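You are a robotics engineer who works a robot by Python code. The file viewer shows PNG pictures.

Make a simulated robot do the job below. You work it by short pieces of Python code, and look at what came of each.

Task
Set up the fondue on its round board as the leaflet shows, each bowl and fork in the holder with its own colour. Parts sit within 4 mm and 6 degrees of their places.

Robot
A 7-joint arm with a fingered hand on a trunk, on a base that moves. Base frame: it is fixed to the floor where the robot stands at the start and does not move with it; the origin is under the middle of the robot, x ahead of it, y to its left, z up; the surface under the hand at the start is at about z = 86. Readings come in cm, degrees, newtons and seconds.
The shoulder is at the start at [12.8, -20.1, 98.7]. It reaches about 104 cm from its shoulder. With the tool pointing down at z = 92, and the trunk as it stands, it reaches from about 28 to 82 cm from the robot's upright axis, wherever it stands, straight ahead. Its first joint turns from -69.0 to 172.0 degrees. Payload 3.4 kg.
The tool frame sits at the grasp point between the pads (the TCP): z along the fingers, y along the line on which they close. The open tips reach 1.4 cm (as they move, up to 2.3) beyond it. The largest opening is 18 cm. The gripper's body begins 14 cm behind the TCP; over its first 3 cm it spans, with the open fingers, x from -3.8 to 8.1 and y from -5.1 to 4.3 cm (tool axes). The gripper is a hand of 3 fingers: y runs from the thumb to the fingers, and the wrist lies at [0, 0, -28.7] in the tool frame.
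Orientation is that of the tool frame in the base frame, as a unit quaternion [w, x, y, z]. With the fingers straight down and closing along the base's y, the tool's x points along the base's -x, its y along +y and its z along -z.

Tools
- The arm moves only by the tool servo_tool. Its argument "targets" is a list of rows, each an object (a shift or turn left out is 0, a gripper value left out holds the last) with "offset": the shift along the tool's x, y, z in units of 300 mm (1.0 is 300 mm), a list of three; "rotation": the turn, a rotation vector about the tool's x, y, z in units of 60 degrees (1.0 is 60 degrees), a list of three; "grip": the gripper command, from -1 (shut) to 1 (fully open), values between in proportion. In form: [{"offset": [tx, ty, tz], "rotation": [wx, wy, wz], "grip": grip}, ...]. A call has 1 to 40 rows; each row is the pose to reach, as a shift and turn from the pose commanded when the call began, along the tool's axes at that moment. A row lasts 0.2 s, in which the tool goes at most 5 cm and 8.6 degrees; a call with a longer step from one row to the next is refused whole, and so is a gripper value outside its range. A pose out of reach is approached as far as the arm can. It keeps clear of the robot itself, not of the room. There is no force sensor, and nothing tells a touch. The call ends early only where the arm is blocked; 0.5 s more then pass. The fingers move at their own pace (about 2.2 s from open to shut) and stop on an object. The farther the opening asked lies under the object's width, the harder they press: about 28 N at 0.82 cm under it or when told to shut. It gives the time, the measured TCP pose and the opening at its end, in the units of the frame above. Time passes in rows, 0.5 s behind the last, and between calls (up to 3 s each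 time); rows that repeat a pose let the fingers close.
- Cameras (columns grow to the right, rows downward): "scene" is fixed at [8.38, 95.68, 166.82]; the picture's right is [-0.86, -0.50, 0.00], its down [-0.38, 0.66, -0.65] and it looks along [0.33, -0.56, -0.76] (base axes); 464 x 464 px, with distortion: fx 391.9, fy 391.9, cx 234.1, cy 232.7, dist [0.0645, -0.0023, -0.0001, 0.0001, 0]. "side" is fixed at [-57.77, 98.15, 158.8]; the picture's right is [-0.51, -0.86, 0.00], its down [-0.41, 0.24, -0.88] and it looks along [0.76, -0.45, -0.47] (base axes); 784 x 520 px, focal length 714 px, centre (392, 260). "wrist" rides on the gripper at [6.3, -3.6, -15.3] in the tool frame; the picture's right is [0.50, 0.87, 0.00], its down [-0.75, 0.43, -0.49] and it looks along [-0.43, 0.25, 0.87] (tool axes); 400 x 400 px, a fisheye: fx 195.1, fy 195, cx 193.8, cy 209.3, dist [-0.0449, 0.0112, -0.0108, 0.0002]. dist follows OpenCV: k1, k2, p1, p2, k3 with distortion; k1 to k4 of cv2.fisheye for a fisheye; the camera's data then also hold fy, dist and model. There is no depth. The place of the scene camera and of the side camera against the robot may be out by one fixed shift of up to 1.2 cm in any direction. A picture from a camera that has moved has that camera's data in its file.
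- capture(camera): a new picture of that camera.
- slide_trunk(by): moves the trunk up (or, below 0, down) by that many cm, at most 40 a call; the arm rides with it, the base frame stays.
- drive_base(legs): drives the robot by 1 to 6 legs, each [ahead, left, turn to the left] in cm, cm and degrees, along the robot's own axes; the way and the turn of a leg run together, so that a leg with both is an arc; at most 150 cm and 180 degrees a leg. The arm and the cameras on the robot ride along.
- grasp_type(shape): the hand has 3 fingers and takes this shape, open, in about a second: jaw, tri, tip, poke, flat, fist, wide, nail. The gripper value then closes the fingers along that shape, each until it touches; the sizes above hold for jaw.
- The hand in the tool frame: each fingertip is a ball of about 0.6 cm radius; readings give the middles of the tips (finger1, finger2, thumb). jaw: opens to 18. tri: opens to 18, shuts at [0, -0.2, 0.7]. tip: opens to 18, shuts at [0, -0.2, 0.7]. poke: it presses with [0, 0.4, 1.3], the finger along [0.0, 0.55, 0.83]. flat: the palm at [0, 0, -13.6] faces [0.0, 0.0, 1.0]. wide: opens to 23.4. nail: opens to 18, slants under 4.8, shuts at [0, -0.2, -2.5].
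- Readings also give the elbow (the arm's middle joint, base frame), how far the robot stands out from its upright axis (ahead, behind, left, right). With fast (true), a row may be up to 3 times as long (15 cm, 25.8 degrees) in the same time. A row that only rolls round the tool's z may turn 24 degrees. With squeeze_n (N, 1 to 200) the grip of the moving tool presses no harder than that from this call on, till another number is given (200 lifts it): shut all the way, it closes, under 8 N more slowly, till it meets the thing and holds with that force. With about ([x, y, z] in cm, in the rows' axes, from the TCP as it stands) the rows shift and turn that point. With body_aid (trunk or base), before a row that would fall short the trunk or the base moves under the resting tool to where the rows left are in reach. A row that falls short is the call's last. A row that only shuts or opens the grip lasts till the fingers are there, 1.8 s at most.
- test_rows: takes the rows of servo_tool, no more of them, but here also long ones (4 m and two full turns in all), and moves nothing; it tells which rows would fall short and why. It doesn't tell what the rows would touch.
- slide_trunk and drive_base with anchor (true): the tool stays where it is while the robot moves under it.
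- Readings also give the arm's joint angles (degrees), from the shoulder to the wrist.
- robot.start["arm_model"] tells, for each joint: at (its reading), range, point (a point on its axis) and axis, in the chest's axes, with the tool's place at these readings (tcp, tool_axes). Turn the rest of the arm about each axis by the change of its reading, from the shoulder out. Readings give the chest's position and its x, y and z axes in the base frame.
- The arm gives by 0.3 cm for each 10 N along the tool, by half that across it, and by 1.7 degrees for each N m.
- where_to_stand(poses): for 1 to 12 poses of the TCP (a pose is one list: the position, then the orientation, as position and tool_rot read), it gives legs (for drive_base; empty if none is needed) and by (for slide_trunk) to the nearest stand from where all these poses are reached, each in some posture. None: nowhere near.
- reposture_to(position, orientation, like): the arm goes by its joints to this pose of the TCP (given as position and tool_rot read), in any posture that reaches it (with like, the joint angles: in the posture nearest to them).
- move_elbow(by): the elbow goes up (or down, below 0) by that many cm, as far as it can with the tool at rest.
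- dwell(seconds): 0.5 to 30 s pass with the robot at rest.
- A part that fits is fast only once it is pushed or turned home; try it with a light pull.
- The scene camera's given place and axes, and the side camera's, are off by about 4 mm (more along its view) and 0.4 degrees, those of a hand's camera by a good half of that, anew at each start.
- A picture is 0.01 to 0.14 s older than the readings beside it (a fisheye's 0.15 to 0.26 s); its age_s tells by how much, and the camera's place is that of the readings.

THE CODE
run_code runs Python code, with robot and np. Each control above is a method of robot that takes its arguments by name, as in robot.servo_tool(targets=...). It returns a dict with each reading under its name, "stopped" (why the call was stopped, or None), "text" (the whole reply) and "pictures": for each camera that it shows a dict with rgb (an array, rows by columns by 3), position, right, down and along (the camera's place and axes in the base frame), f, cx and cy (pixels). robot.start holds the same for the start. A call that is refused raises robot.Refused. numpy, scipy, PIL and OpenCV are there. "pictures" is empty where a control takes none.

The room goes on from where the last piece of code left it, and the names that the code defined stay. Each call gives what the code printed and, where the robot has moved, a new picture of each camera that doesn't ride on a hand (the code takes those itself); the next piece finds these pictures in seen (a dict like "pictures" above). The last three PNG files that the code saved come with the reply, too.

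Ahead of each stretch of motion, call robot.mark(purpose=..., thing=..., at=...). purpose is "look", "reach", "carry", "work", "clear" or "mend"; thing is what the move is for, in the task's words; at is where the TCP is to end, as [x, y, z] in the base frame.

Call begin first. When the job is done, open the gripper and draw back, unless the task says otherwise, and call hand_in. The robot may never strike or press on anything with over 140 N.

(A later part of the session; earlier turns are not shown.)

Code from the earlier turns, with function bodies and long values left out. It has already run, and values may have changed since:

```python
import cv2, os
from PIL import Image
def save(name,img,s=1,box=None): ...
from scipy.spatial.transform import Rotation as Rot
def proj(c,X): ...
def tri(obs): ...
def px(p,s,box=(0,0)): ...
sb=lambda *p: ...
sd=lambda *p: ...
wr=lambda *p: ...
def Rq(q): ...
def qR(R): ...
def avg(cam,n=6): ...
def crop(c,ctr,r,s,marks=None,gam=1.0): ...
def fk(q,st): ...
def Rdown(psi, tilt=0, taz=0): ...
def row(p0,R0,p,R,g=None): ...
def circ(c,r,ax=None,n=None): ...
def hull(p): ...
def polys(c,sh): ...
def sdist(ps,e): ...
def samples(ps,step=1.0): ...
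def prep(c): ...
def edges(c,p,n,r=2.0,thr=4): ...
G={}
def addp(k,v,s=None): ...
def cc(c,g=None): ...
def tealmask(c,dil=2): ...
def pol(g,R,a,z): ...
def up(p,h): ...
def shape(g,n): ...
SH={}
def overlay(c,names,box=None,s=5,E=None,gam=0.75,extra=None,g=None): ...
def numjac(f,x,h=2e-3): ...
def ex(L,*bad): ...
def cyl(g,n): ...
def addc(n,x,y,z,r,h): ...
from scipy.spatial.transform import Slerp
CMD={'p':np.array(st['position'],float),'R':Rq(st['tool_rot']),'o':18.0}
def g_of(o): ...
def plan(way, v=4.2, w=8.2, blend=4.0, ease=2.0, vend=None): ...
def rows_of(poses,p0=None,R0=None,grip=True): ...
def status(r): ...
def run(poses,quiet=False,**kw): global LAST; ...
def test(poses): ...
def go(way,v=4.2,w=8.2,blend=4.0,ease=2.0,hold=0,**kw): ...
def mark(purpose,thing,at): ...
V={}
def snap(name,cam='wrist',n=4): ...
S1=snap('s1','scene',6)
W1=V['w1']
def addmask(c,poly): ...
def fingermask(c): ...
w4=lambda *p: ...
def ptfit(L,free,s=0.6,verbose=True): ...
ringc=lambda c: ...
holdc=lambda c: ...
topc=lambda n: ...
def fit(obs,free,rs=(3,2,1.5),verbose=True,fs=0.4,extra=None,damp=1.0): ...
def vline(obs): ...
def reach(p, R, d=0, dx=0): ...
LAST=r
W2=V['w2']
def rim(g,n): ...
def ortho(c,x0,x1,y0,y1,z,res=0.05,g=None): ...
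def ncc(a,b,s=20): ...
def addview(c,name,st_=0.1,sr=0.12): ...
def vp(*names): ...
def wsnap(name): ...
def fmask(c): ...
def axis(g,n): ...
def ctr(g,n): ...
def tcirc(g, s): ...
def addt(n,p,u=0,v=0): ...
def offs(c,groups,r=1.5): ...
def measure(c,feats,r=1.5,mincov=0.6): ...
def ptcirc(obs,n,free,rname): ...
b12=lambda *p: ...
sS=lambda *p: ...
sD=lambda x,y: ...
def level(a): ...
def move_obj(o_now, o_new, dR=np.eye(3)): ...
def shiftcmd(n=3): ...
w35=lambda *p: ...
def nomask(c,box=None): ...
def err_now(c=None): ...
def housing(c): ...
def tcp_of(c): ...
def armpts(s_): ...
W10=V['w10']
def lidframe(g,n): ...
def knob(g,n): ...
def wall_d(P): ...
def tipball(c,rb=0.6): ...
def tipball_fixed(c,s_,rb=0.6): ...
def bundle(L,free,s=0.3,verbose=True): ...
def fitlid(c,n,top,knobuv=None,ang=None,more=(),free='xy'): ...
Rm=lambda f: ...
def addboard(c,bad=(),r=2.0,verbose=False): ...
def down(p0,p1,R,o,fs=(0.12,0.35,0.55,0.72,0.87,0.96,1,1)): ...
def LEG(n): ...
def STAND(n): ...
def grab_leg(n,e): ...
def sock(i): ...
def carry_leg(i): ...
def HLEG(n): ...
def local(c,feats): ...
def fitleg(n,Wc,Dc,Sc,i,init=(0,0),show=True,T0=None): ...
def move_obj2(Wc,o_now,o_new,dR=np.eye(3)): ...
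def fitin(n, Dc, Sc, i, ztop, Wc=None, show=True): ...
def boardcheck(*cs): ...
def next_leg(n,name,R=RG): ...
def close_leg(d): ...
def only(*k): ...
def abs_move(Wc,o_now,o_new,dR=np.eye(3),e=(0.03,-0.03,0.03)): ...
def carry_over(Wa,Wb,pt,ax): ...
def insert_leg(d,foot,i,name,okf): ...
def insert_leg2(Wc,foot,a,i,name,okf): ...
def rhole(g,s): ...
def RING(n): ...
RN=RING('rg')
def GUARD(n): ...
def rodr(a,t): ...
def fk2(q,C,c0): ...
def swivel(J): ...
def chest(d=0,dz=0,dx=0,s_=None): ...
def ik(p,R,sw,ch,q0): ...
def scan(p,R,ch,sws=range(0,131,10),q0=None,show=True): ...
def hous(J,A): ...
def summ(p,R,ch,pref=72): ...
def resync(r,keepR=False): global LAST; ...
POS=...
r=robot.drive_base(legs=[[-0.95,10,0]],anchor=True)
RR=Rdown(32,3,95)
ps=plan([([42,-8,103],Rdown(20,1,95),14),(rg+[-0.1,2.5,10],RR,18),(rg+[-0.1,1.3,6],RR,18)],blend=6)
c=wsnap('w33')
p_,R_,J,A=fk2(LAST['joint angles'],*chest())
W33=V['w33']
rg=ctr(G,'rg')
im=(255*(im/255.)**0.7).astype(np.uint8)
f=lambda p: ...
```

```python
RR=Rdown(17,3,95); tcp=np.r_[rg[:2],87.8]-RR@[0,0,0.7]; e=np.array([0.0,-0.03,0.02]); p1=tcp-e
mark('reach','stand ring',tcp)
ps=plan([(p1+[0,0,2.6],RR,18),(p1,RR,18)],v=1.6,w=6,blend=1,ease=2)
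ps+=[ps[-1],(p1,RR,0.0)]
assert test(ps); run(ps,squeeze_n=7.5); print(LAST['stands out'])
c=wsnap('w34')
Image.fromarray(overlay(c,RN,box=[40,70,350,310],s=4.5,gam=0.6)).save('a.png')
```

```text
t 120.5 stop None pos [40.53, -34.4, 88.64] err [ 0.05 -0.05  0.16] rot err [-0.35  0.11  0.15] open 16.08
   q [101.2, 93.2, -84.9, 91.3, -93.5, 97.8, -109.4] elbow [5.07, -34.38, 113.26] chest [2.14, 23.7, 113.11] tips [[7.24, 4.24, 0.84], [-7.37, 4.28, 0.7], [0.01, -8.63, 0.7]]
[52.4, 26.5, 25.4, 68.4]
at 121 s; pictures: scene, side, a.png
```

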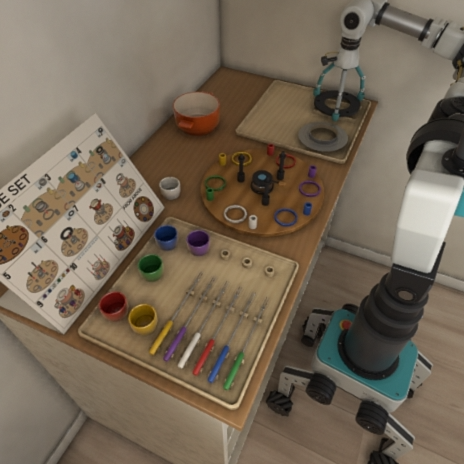

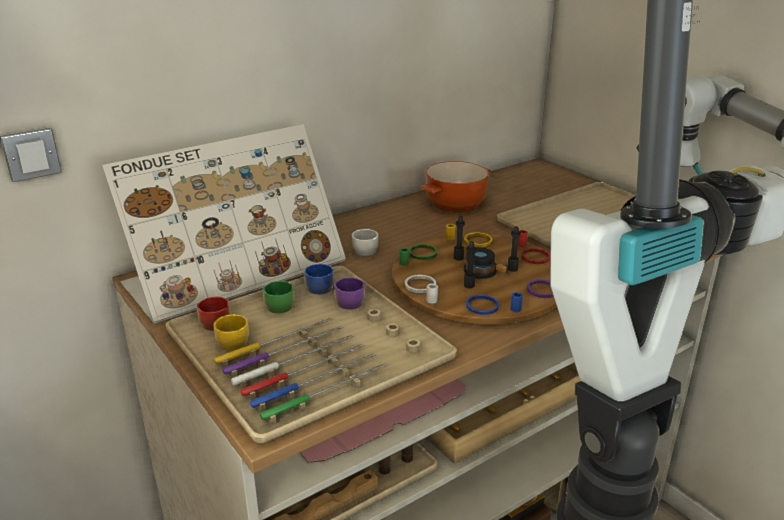

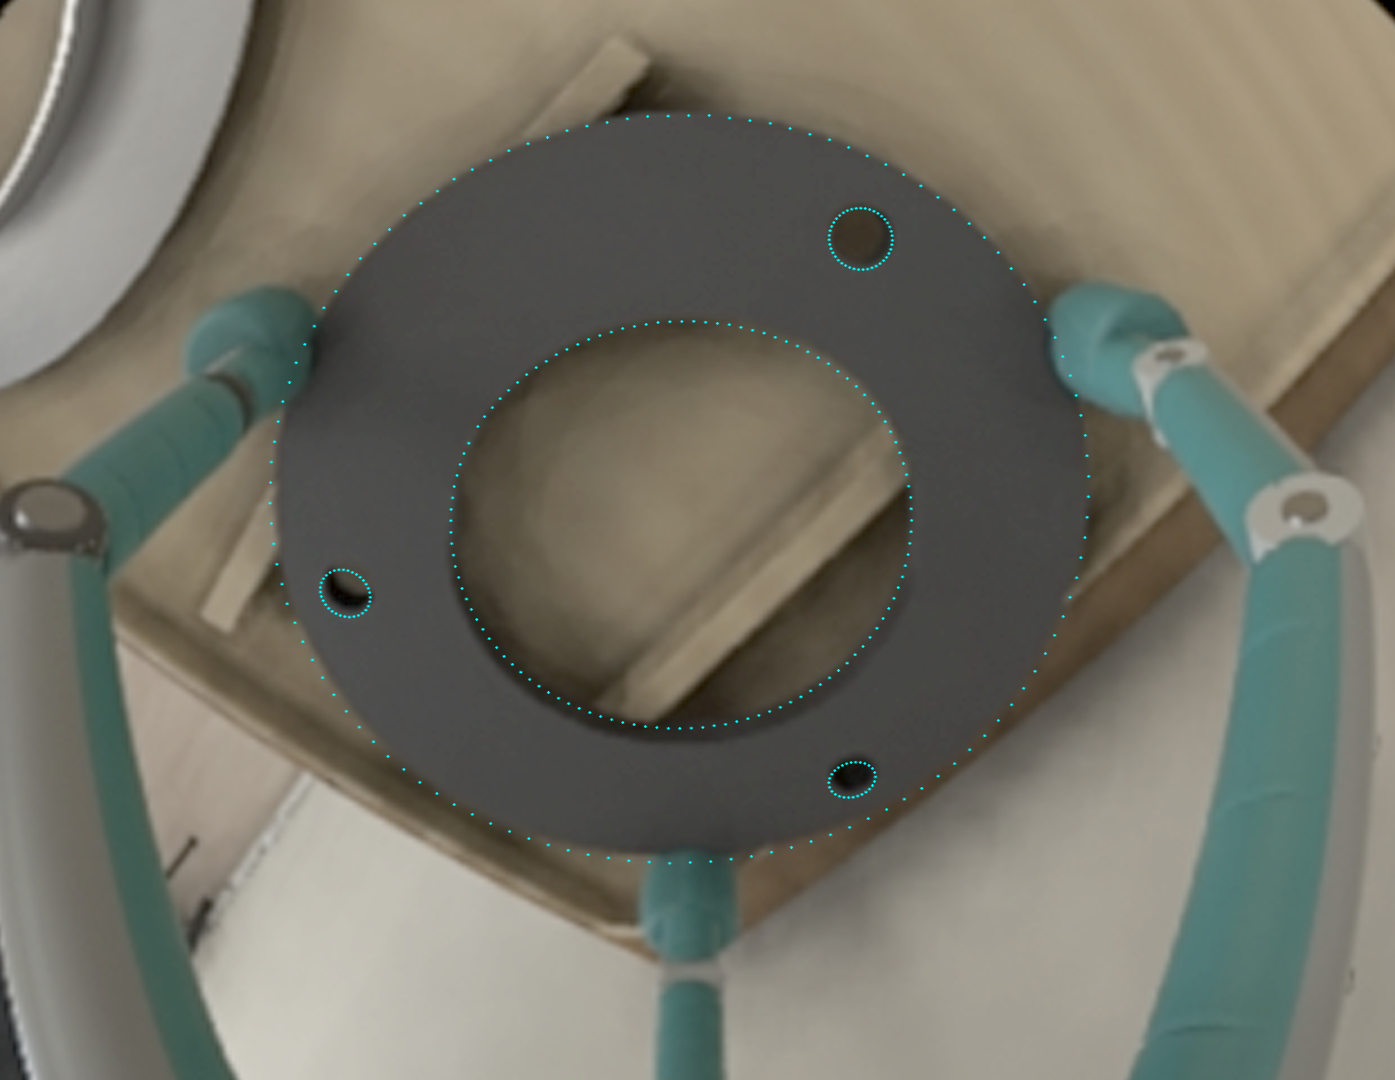

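```python
W34=V['w34']
mark('carry','stand ring',[43.8,17.8,96.7])
p=CMD['p'].copy()
go([(p+[0,0.5,2.5],None,None)],v=1.2,ease=1.5,squeeze_n=12)
c=wsnap('w35')
t,R=tcp_of(c); t0,R0=tcp_of(W34); addt('r2',rg+t-t0); addp('r2ang',G['rgang']); R2=RING('r2')
E=fit([(c,R2)],['r2x','r2y','r2z','r2u','r2v','r2ang'],rs=(3,2,1)); print(ctr(G,'r2')-t, rg-t0)
Image.fromarray(overlay(c,R2,box=[40,70,350,310],s=4.5,gam=0.6)).save('a.png')
```

```text
t 122.5 stop None pos [40.54, -33.95, 91.19] err [ 0.06 -0.1   0.21] rot err [-0.12  0.15  0.26] open 15.96
   q [102.3, 92.7, -82.1, 91.7, -93.4, 101.8, -108.9] elbow [4.92, -34.38, 113.58] chest [2.21, 23.48, 113.05] tips [[7.31, 4.44, 0.81], [-7.31, 4.39, 0.74], [0.03, -8.53, 0.87]]
r2x 40.50±0.01; r2y -34.05±0.01; r2z 91.05±0.02; r2u 0.01±0.01; r2v -0.00±0.00; r2ang 21.57±0.15
med px [0.16]
[-0.00643517 -0.11633472 -0.19634236] [-0.13695482 -0.03439613  0.03804766]
at 123 s; pictures: scene, side, a.png
```

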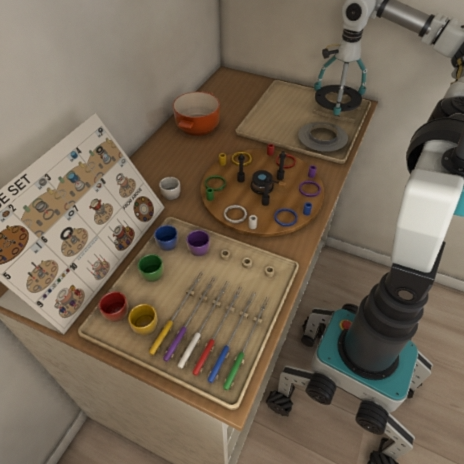

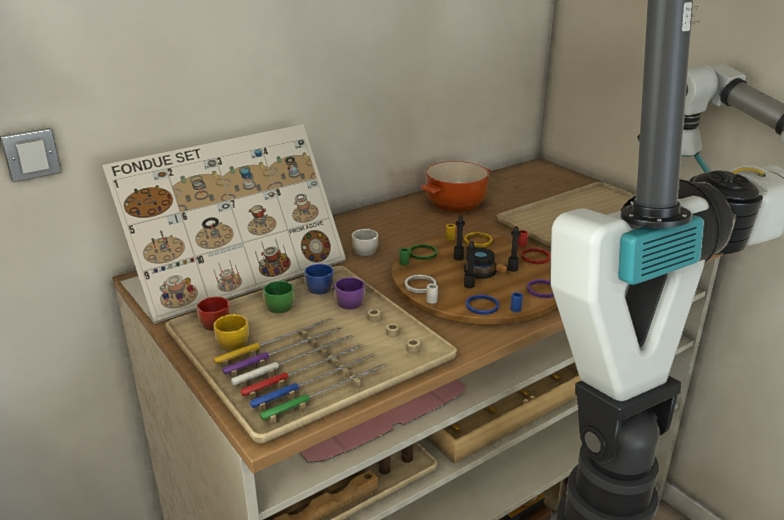

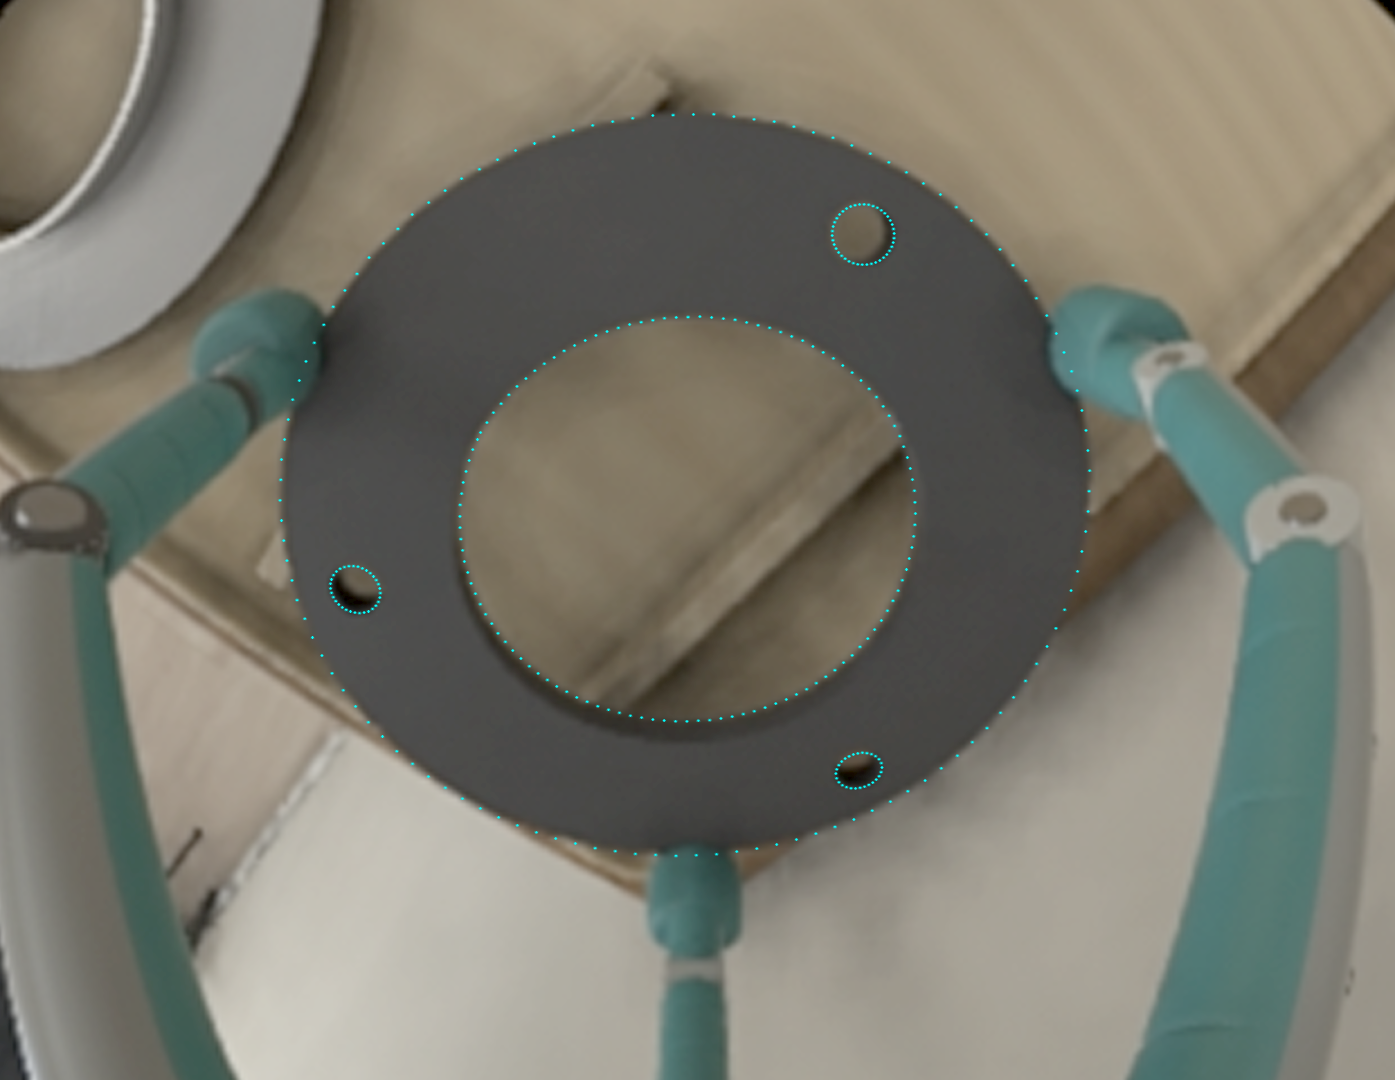

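```python
S=snap('S2','scene'); D=snap('D2','side')
save('a.png',S['rgb'],2); save('b.png',D['rgb'],1.5); save('c.png',V['w35']['rgb'],2)
status(LAST)
```

```text
t 122.5 stop None pos [40.54, -33.95, 91.19] err [ 0.06 -0.1   0.21] rot err [-0.12  0.15  0.26] open 15.96
   q [102.3, 92.7, -82.1, 91.7, -93.4, 101.8, -108.9] elbow [4.92, -34.38, 113.58] chest [2.21, 23.48, 113.05] tips [[7.31, 4.44, 0.81], [-7.31, 4.39, 0.74], [0.03, -8.53, 0.87]]
at 123 s; pictures: a.png, b.png, c.png
```

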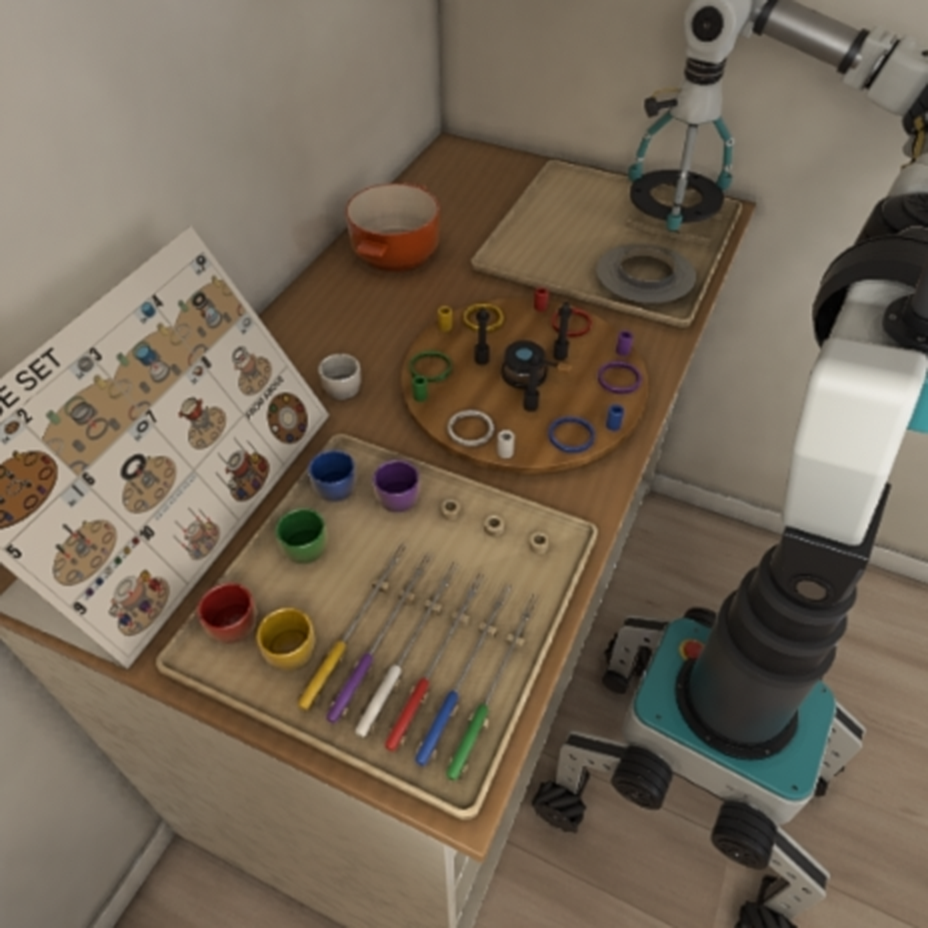

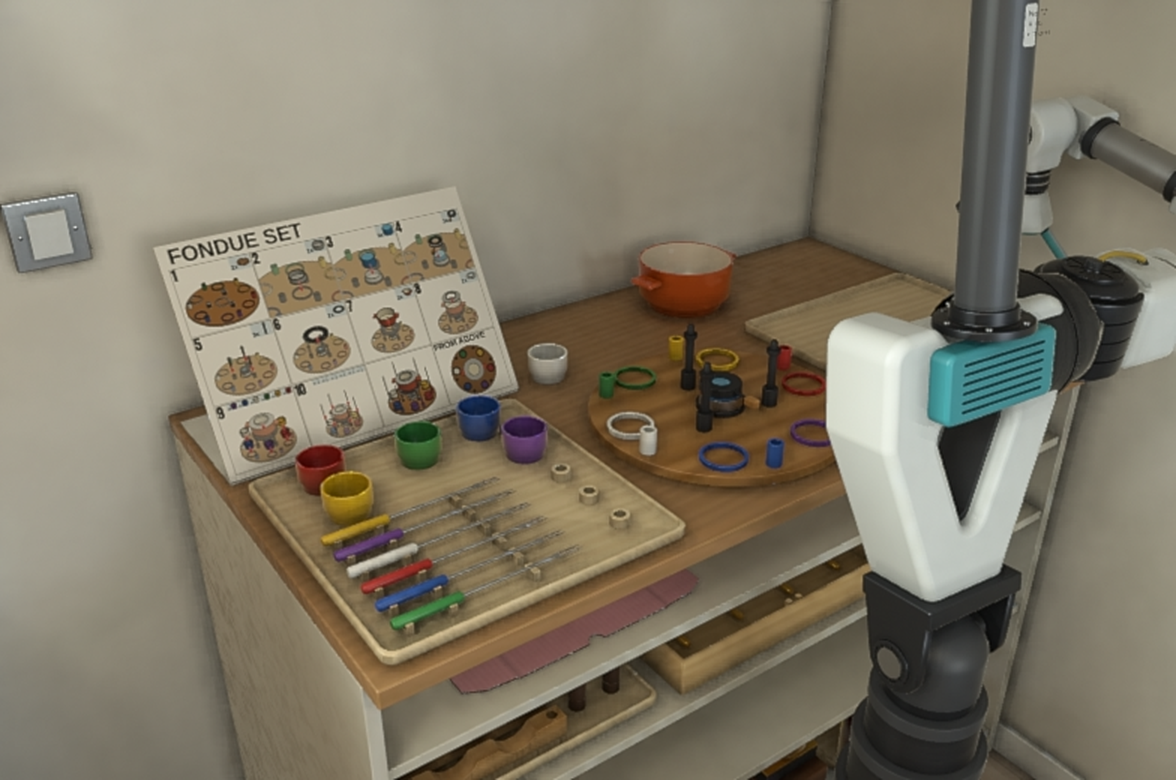

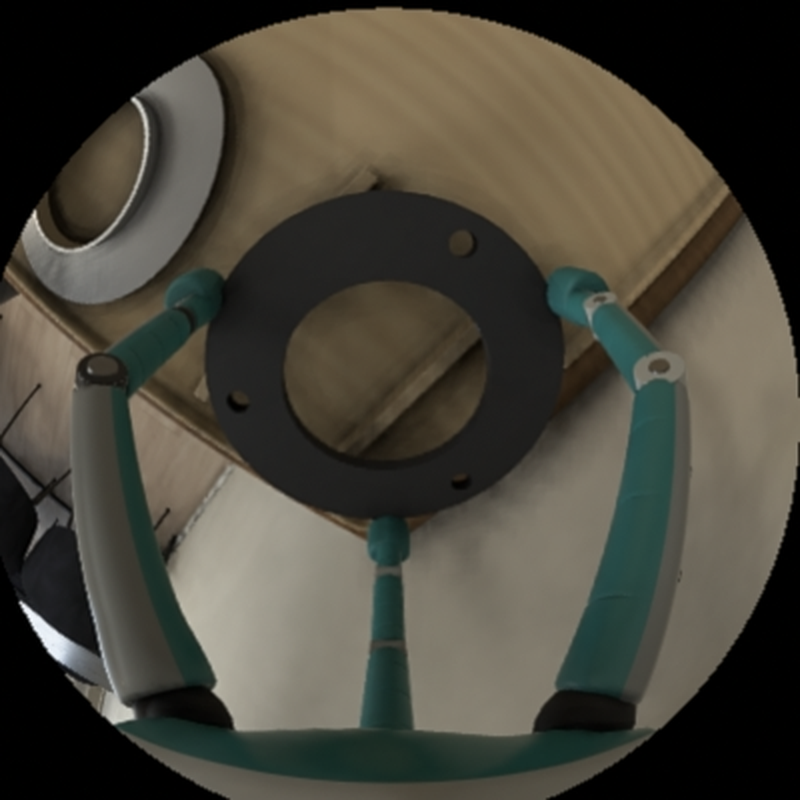

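```python
W35=V['w35']
pins=np.array([[50.55,18.46],[39.82,23.53],[40.92,11.66]]); pc=pins.mean(0)
angs=[np.degrees(np.arctan2(*(p-pc)[::-1]))%360-120*i for i,p in enumerate(pins)]; print(pc,angs,np.linalg.norm(pins-pc,axis=1))
dR=Rot.from_euler('z',np.mean(angs)-G['r2ang'],degrees=True).as_matrix()@level(axis(G,'r2'))
pH,RH=abs_move(W35,ctr(G,'r2'),[pc[0],pc[1],99.1],dR,e=(0.03,-0.03,0.1))
print(pH,np.degrees(Rot.from_matrix(RH@RR.T).as_rotvec()))
way=[(CMD['p']+[0,1.5,5],RR,None),((42,-10,102),Slerp([0,1],Rot.from_matrix([RR,RH]))(0.5).as_matrix(),None),(pH+[0,-1.5,2.9],RH,None),(pH,RH,None)]
mark('carry','stand ring',pH)
go(way,v=3.8,blend=5,ease=2.5,hold=1)
W36=wsnap('w36'); S=snap('S3','scene'); D=snap('D3','side')
save('a.png',W36['rgb'],2.2)
```

```text
[43.76333333 17.88333333] [np.float64(4.856786545899279), np.float64(4.928411254929713), np.float64(5.445159243330693)] [6.81112244 6.887287   6.84210656]
[43.7714852  18.02397901 99.19602926] [ -0.22370757  -0.33972107 -16.48877807]
t 126.6 stop None pos [43.75, 18.03, 99.21] err [-0.02  0.01  0.01] rot err [-0.11  0.15  0.07] open 15.93
   q [115.0, 33.7, -88.5, 105.0, -74.2, 100.2, -18.3] elbow [36.19, -14.49, 122.95] chest [2.44, 24.05, 113.28] tips [[7.24, 4.52, 0.7], [-7.16, 4.5, 0.78], [-0.07, -8.38, 0.87]]
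at 127 s; pictures: scene, side, a.png
```

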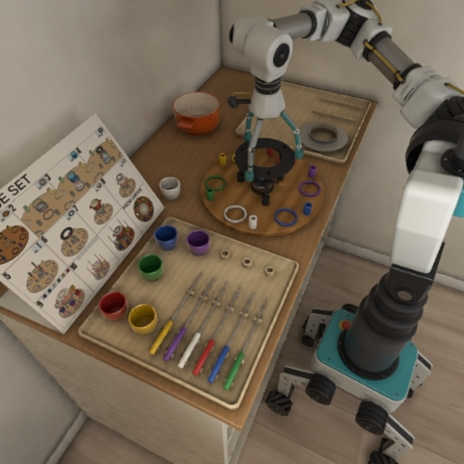

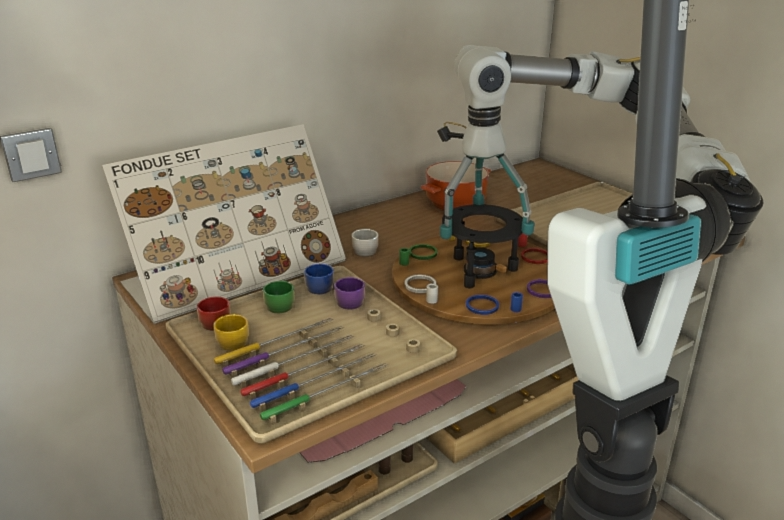

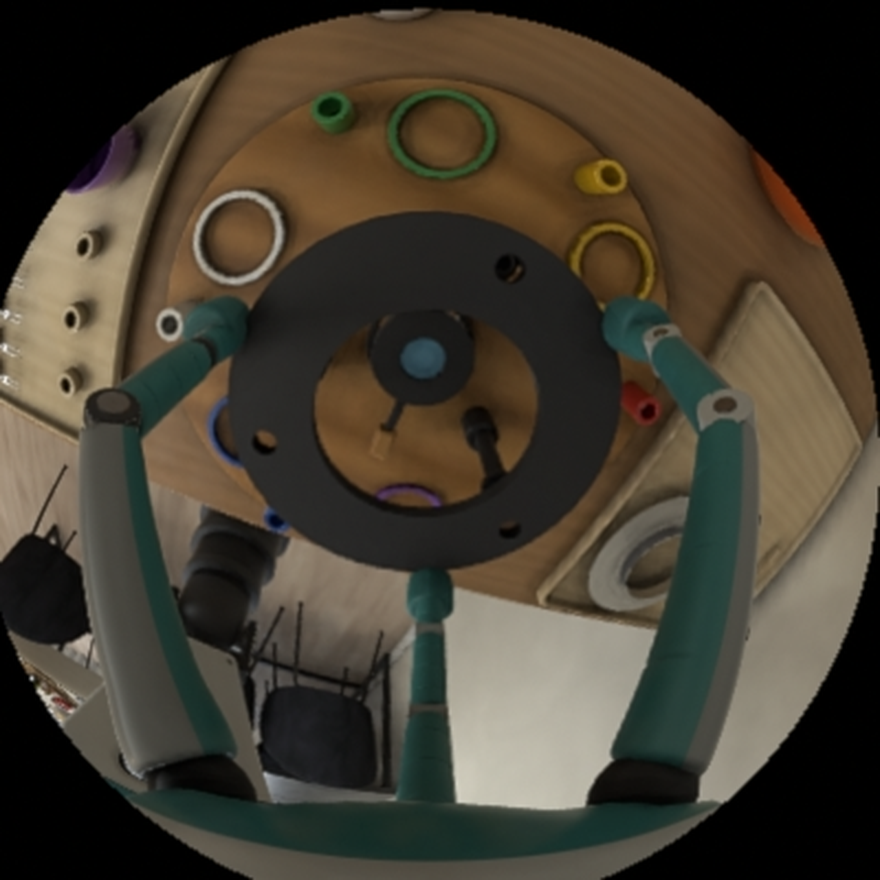

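```python
addboard(W36,only('rwhite','rgreen','hgreen','higreen','hyellow','hiyellow','hwhite','hiwhite','hired','hiblue','ryellow'))
fr=addt('r3',[43.76,17.88,99.05]); addp('r3ang',5.1)
Dl=local(D,['rblue','hblue','hwhite','rwhite','hgreen','rgreen']); Sl=local(S,['rblue','hblue','hwhite','rwhite','hgreen','rgreen','hpurple','rpurple'])
fit([(W36,RING('r3')),(Dl,RING('r3')[:2]),(Sl,RING('r3')[:2])],fr+['r3ang'])
print(ctr(G,'r3'),axis(G,'r3'),G['r3ang'],tcp_of(W36)[0])
P=np.c_[pins,[97.2]*3]
save('a.png',overlay(W36,RING('r3'),s=5,gam=0.5,extra=P)); save('b.png',overlay(Dl,RING('r3'),box=[440,190,545,300],s=9,gam=0.5,extra=P)); save('c.png',overlay(Sl,RING('r3'),box=[225,130,305,215],s=10,gam=0.5,extra=P))
```

```text
w36 9 rms 0.24 [0.04, -0.06, 0.01, -0.03, -0.06, -0.01] tcp [43.73 18.03 99.22] cmd [43.77 18.02 99.2 ]
  local D 6 [-0.02  0.13]
  local S 8 [-0.07  0.16]
r3x 43.69±0.01; r3y 17.84±0.01; r3z 98.94±0.01; r3u -0.00±0.00; r3v 0.01±0.00; r3ang 5.41±0.14
med px [0.18, 0.17, 0.18]
[43.69190198 17.84016498 98.94120388] [-0.00239403  0.00701502  0.99997253] 5.412556129602869 [43.73377653 18.03264898 99.21704927]
at 127 s; pictures: a.png, b.png, c.png
```

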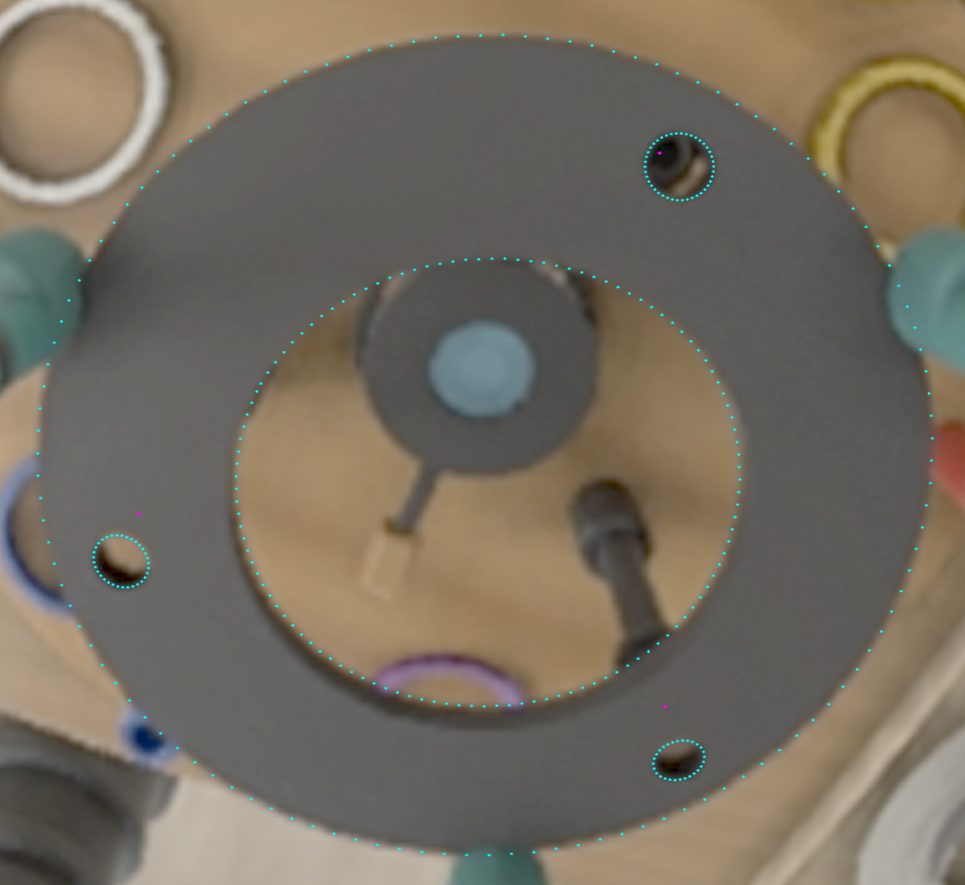

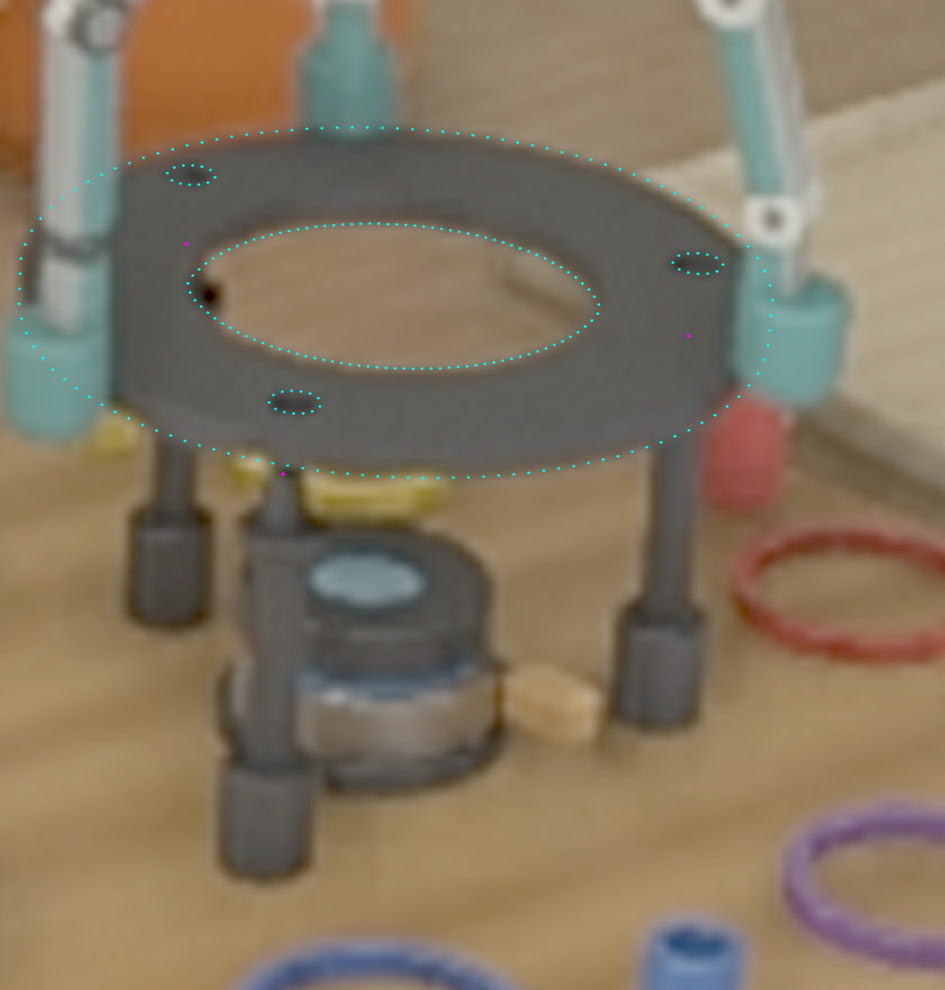

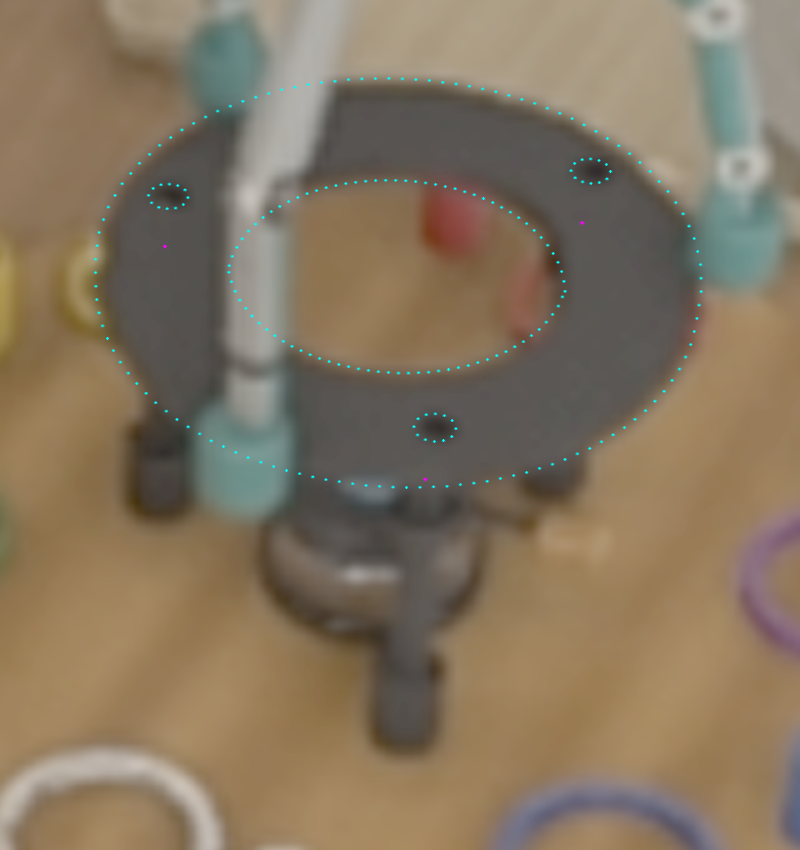

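```python
dR=Rot.from_euler('z',5.1-G['r3ang'],degrees=True).as_matrix()@level(axis(G,'r3'))
p1,R1=abs_move(W36,ctr(G,'r3'),[43.77,17.86,96.75],dR,e=(0.0,0.0,0.03))
print(p1)
mark('carry','stand ring',p1)
ps=down(CMD['p'],p1,R1,0.0)
run(ps)
W37=wsnap('w37'); S=snap('S4','scene'); D=snap('D4','side')
addboard(W37,only('rwhite','rgreen','hgreen','higreen','hyellow','hiyellow','hwhite','hiwhite','hired','hiblue','ryellow'))
fr=addt('r4',[43.76,17.86,96.85]); addp('r4ang',5.1)
Dl=local(D,['rblue','hblue','hwhite','rwhite','hgreen','rgreen']); Sl=local(S,['rblue','hblue','hwhite','rwhite','hgreen','rgreen','hpurple','rpurple'])
fit([(W37,RING('r4')[:2]),(Dl,RING('r4')[:2]),(Sl,RING('r4')[:2])],fr)
print(ctr(G,'r4'),axis(G,'r4'),tcp_of(W37)[0])
save('a.png',overlay(W37,RING('r4'),s=5,gam=0.5,extra=P)); save('b.png',crop(D,(490,245),55,9,gam=0.45))
```

```text
[43.81357523 18.05030968 96.99708785]
t 128.3 stop None pos [43.85, 18.04, 97.05] err [ 0.04 -0.01  0.05] rot err [0.05 0.24 0.03] open 15.93
   q [113.0, 34.4, -89.2, 105.7, -75.8, 98.5, -18.2] elbow [36.29, -14.87, 121.89] chest [2.44, 24.02, 113.28] tips [[7.24, 4.52, 0.7], [-7.16, 4.5, 0.78], [-0.07, -8.38, 0.87]]
w37 10 rms 0.22 [0.03, -0.01, -0.05, -0.03, -0.01, -0.02] tcp [43.87 18.   97.02] cmd [43.81 18.05 97.  ]
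  local D 6 [-0.03  0.13]
  local S 8 [-0.09  0.16]
r4x 43.82±0.01; r4y 17.76±0.01; r4z 96.83±0.02; r4u -0.00±0.00; r4v -0.01±0.00
med px [0.21, 0.18, 0.24]
[43.82218608 17.76146142 96.82669966] [-0.00214626 -0.00639878  0.99997722] [43.87196759 17.99751164 97.0183923 ]
at 128 s; pictures: scene, side, a.png, b.png
```

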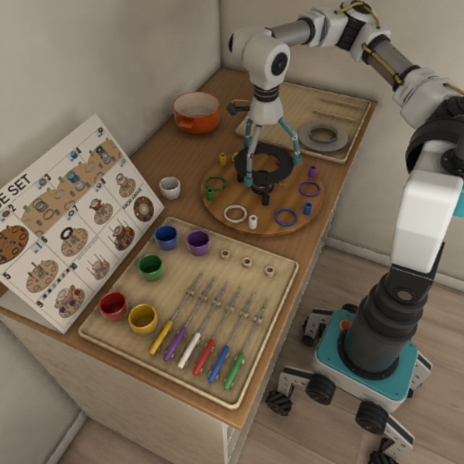

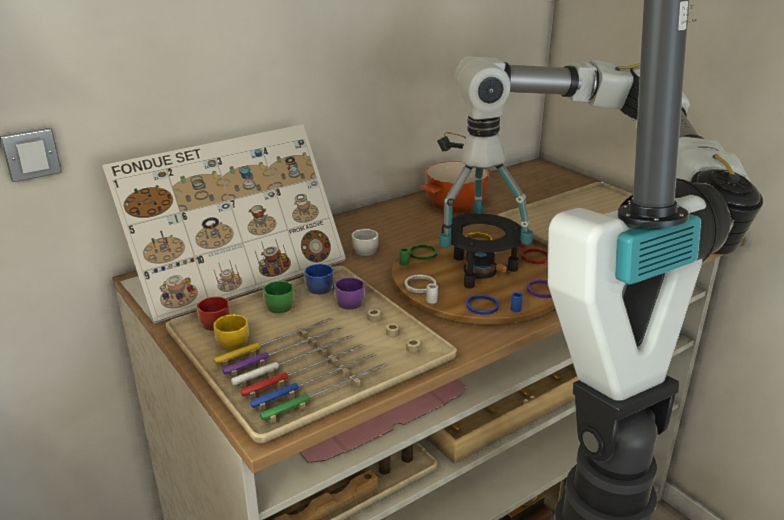

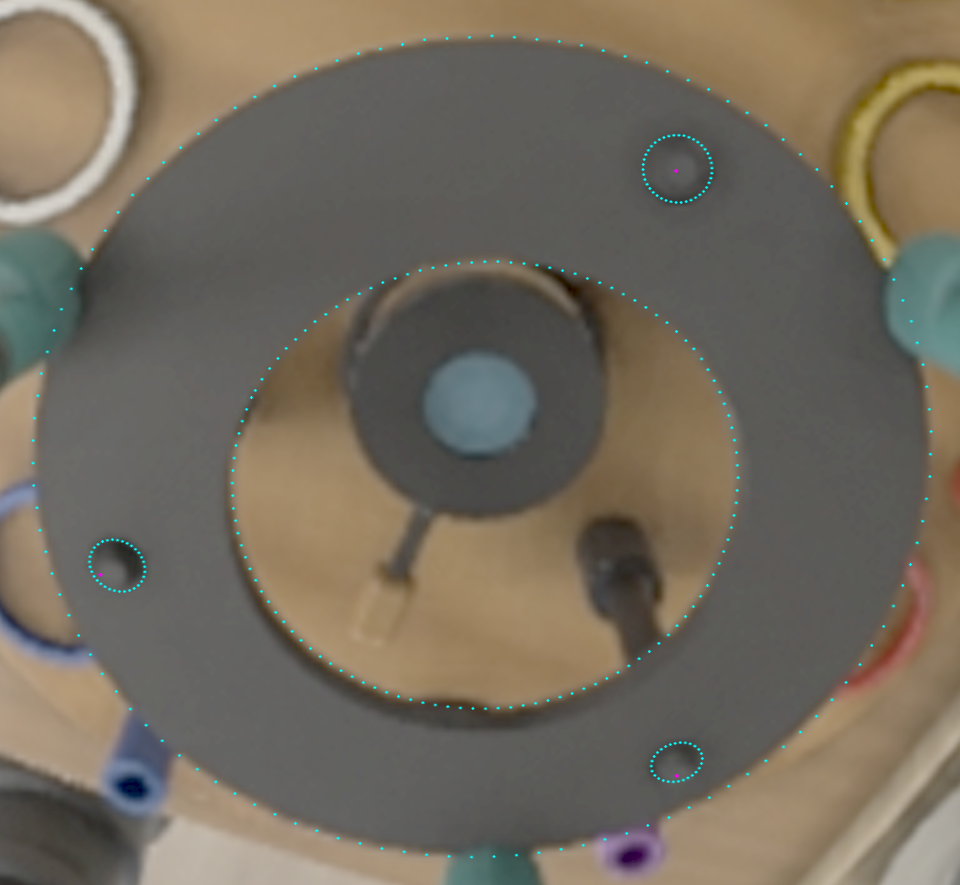

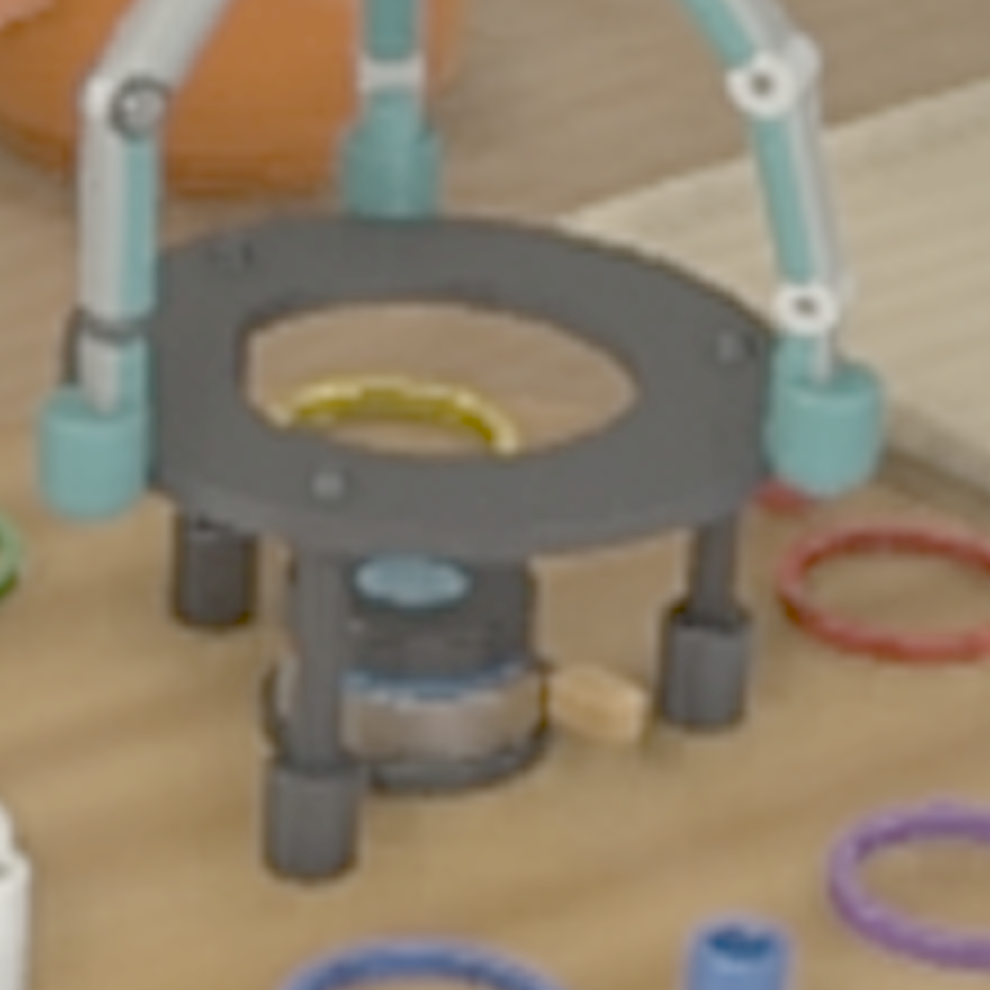

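```python
pc3=np.array([78.46,-0.3,91.])
ims=[];lab=[]
for k,c in V.items():
    if c['kind']!='W': continue
    try: c2=cc(c)
    except Exception as e: continue
    uv=proj(c2,pc3)[0]; r=np.hypot(uv[0]-200,uv[1]-200); d=np.linalg.norm(c2['position']-pc3)
    if r<175: lab.append((k,round(r),round(d))); ims.append(crop(c,uv,60,3,gam=0.7))
print(lab)
while len(ims)%4: ims.append(np.zeros_like(ims[0]))
save('a.png',np.vstack([np.hstack(ims[i:i+4]) for i in range(0,min(len(ims),12),4)]))
S2=V['S2'];D2=V['D2']
save('b.png',np.hstack([crop(S2,proj(cc(S2),pc3)[0],35,10,gam=0.7),crop(D2,proj(cc(D2),pc3)[0],50,7,gam=0.7)]))
```

```text
[('w1', 164, 29), ('w2', 163, 28), ('w11', 169, 39), ('w13', 158, 33), ('w14', 160, 40), ('w15', 159, 40)]
at 128 s; pictures: a.png, b.png
```

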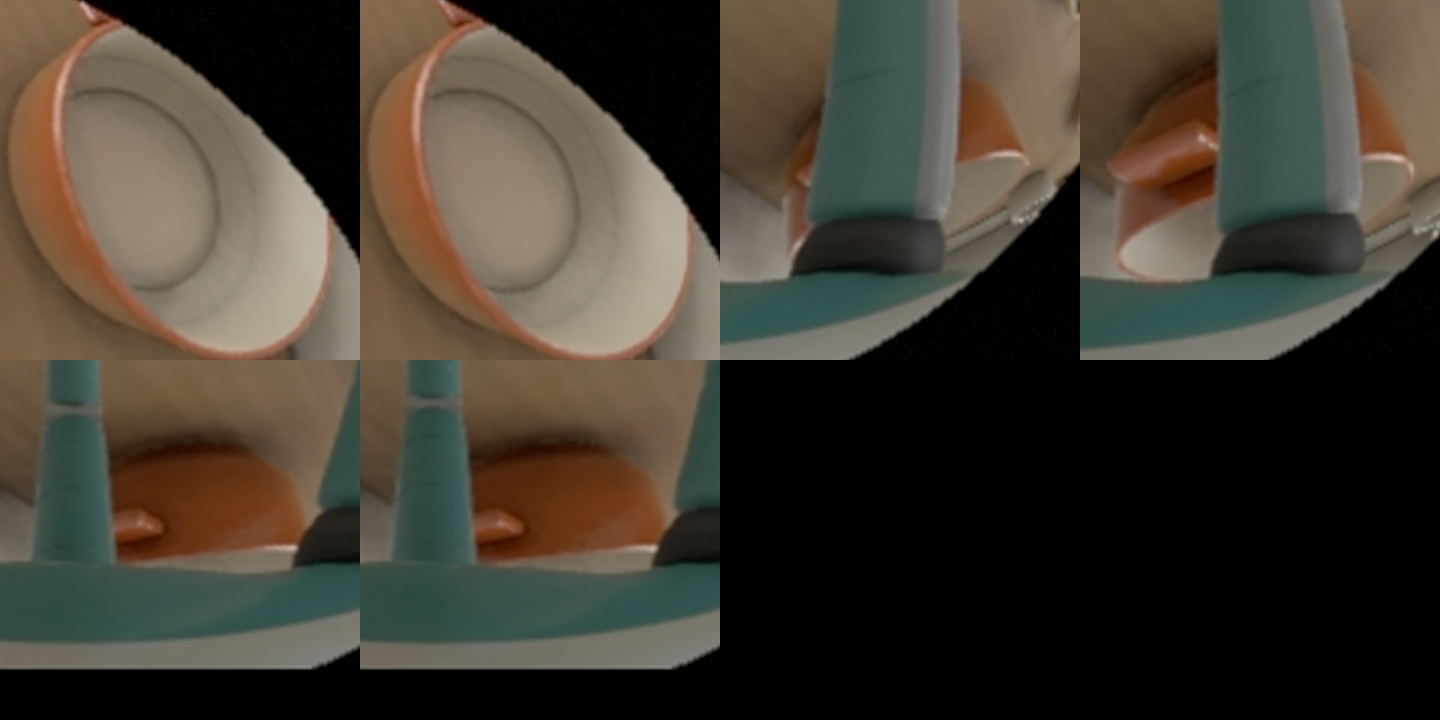

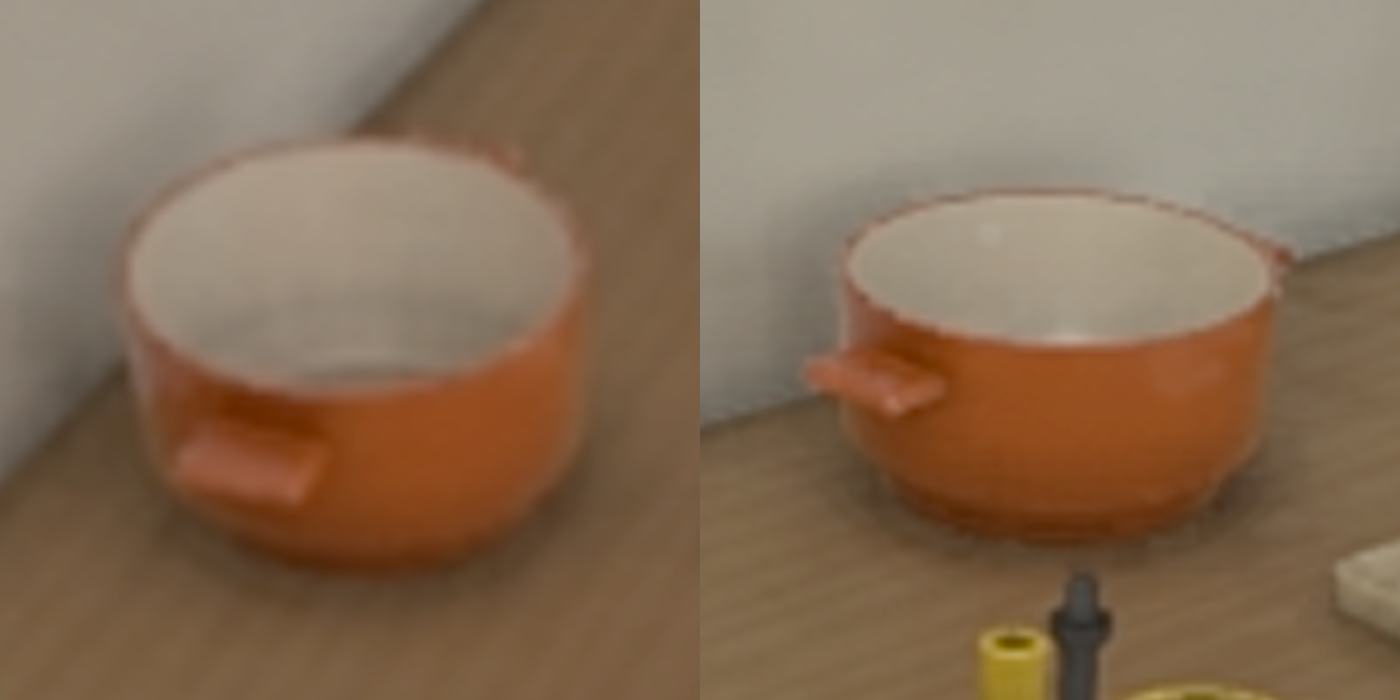

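```python
uS=proj(cc(S2),pc3)[0]; uD=proj(cc(D2),pc3)[0]
bS=np.round(uS-35); bD=np.round(uD-50)
for a,b in [((180,455),(110,368)),((300,482),(195,402)),((325,445),(243,380))]:
    X,e=tri([(cc(S2),px(a,10,bS)),(cc(D2),px(b,7,bD))]); d=X[:2]-pc3[:2]; print(X.round(2),e,np.linalg.norm(d).round(2),np.degrees(np.arctan2(d[1],d[0])).round(1))
for k in ['pto','phh','phw','ph1','pht','phb']: pass
def sh_ph(g,i):
    n,j=i.split(':'); c=ctr(g,n); a=axis(g,n); an=np.radians(g[n+'ang']+180*int(j)); u=np.array([np.cos(an),np.sin(an),0]); u=u-a*(u@a); u/=np.linalg.norm(u); v=np.cross(a,u)
    P=[]
    for h in (g['pht'],g['phb']):
        P.append(np.array([c+a*h+u*r+v*w for r,w in [(7.0,-g['phw']),(g['ph1'],-g['phw']),(g['ph1'],g['phw']),(7.0,g['phw'])]]))
    return ('hull',P)
SH['ph']=sh_ph
for k,v in dict(ptang=100,pht=-1.3,phb=-2.0,ph1=10.3,phw=2.2,pto=7.7,ptc=4.3,ptf=5.0,ptH=8.02,ptf2=7.2).items(): addp(k,v)
def POT(n): return [f't_{n}:pto,0;pto,-ptc;ptf,-ptf2;ptf,-ptH',f'th_{n}:pti,0']
fit([(S2,POT('pt')),(D2,POT('pt')),(V['w1'],POT('pt'))],['ptx','pty','ptz','pto','pti','ptc','ptf','ptf2'])
N=POT('pt')+['ph_pt:0','ph_pt:1']
save('a.png',np.hstack([overlay(S2,N,box=[*bS,*(bS+70)],s=10),overlay(D2,N,box=[*bD,*(bD+100)],s=7)]))
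u=proj(cc(V['w1']),pc3)[0].round(); u2=proj(cc(V['w13']),pc3)[0].round()
save('b.png',np.hstack([overlay(V['w1'],N,box=[*(u-70),*(u+70)],s=5),overlay(V['w13'],N,box=[*(u2-70),*(u2+70)],s=5)]))
```

```text
[78.53  9.88 92.56] [array([-0.2,  0.5]), array([ 0.4, -0.6])] 10.18 89.6
[74.39  9.1  92.57] [array([-0.2,  0.4]), array([ 0.4, -0.5])] 10.24 113.4
[74.79  6.96 92.7 ] [array([-0.,  0.]), array([ 0. , -0.1])] 8.13 116.8
ptx 78.42±0.03; pty -0.32±0.02; ptz 94.21±0.03; pto 7.50±0.03; pti 7.47±0.02; ptc 5.99±0.07; ptf 3.96±0.20; ptf2 7.20±1.00
med px [0.21, 0.17, 0.18]
at 128 s; pictures: a.png, b.png
```

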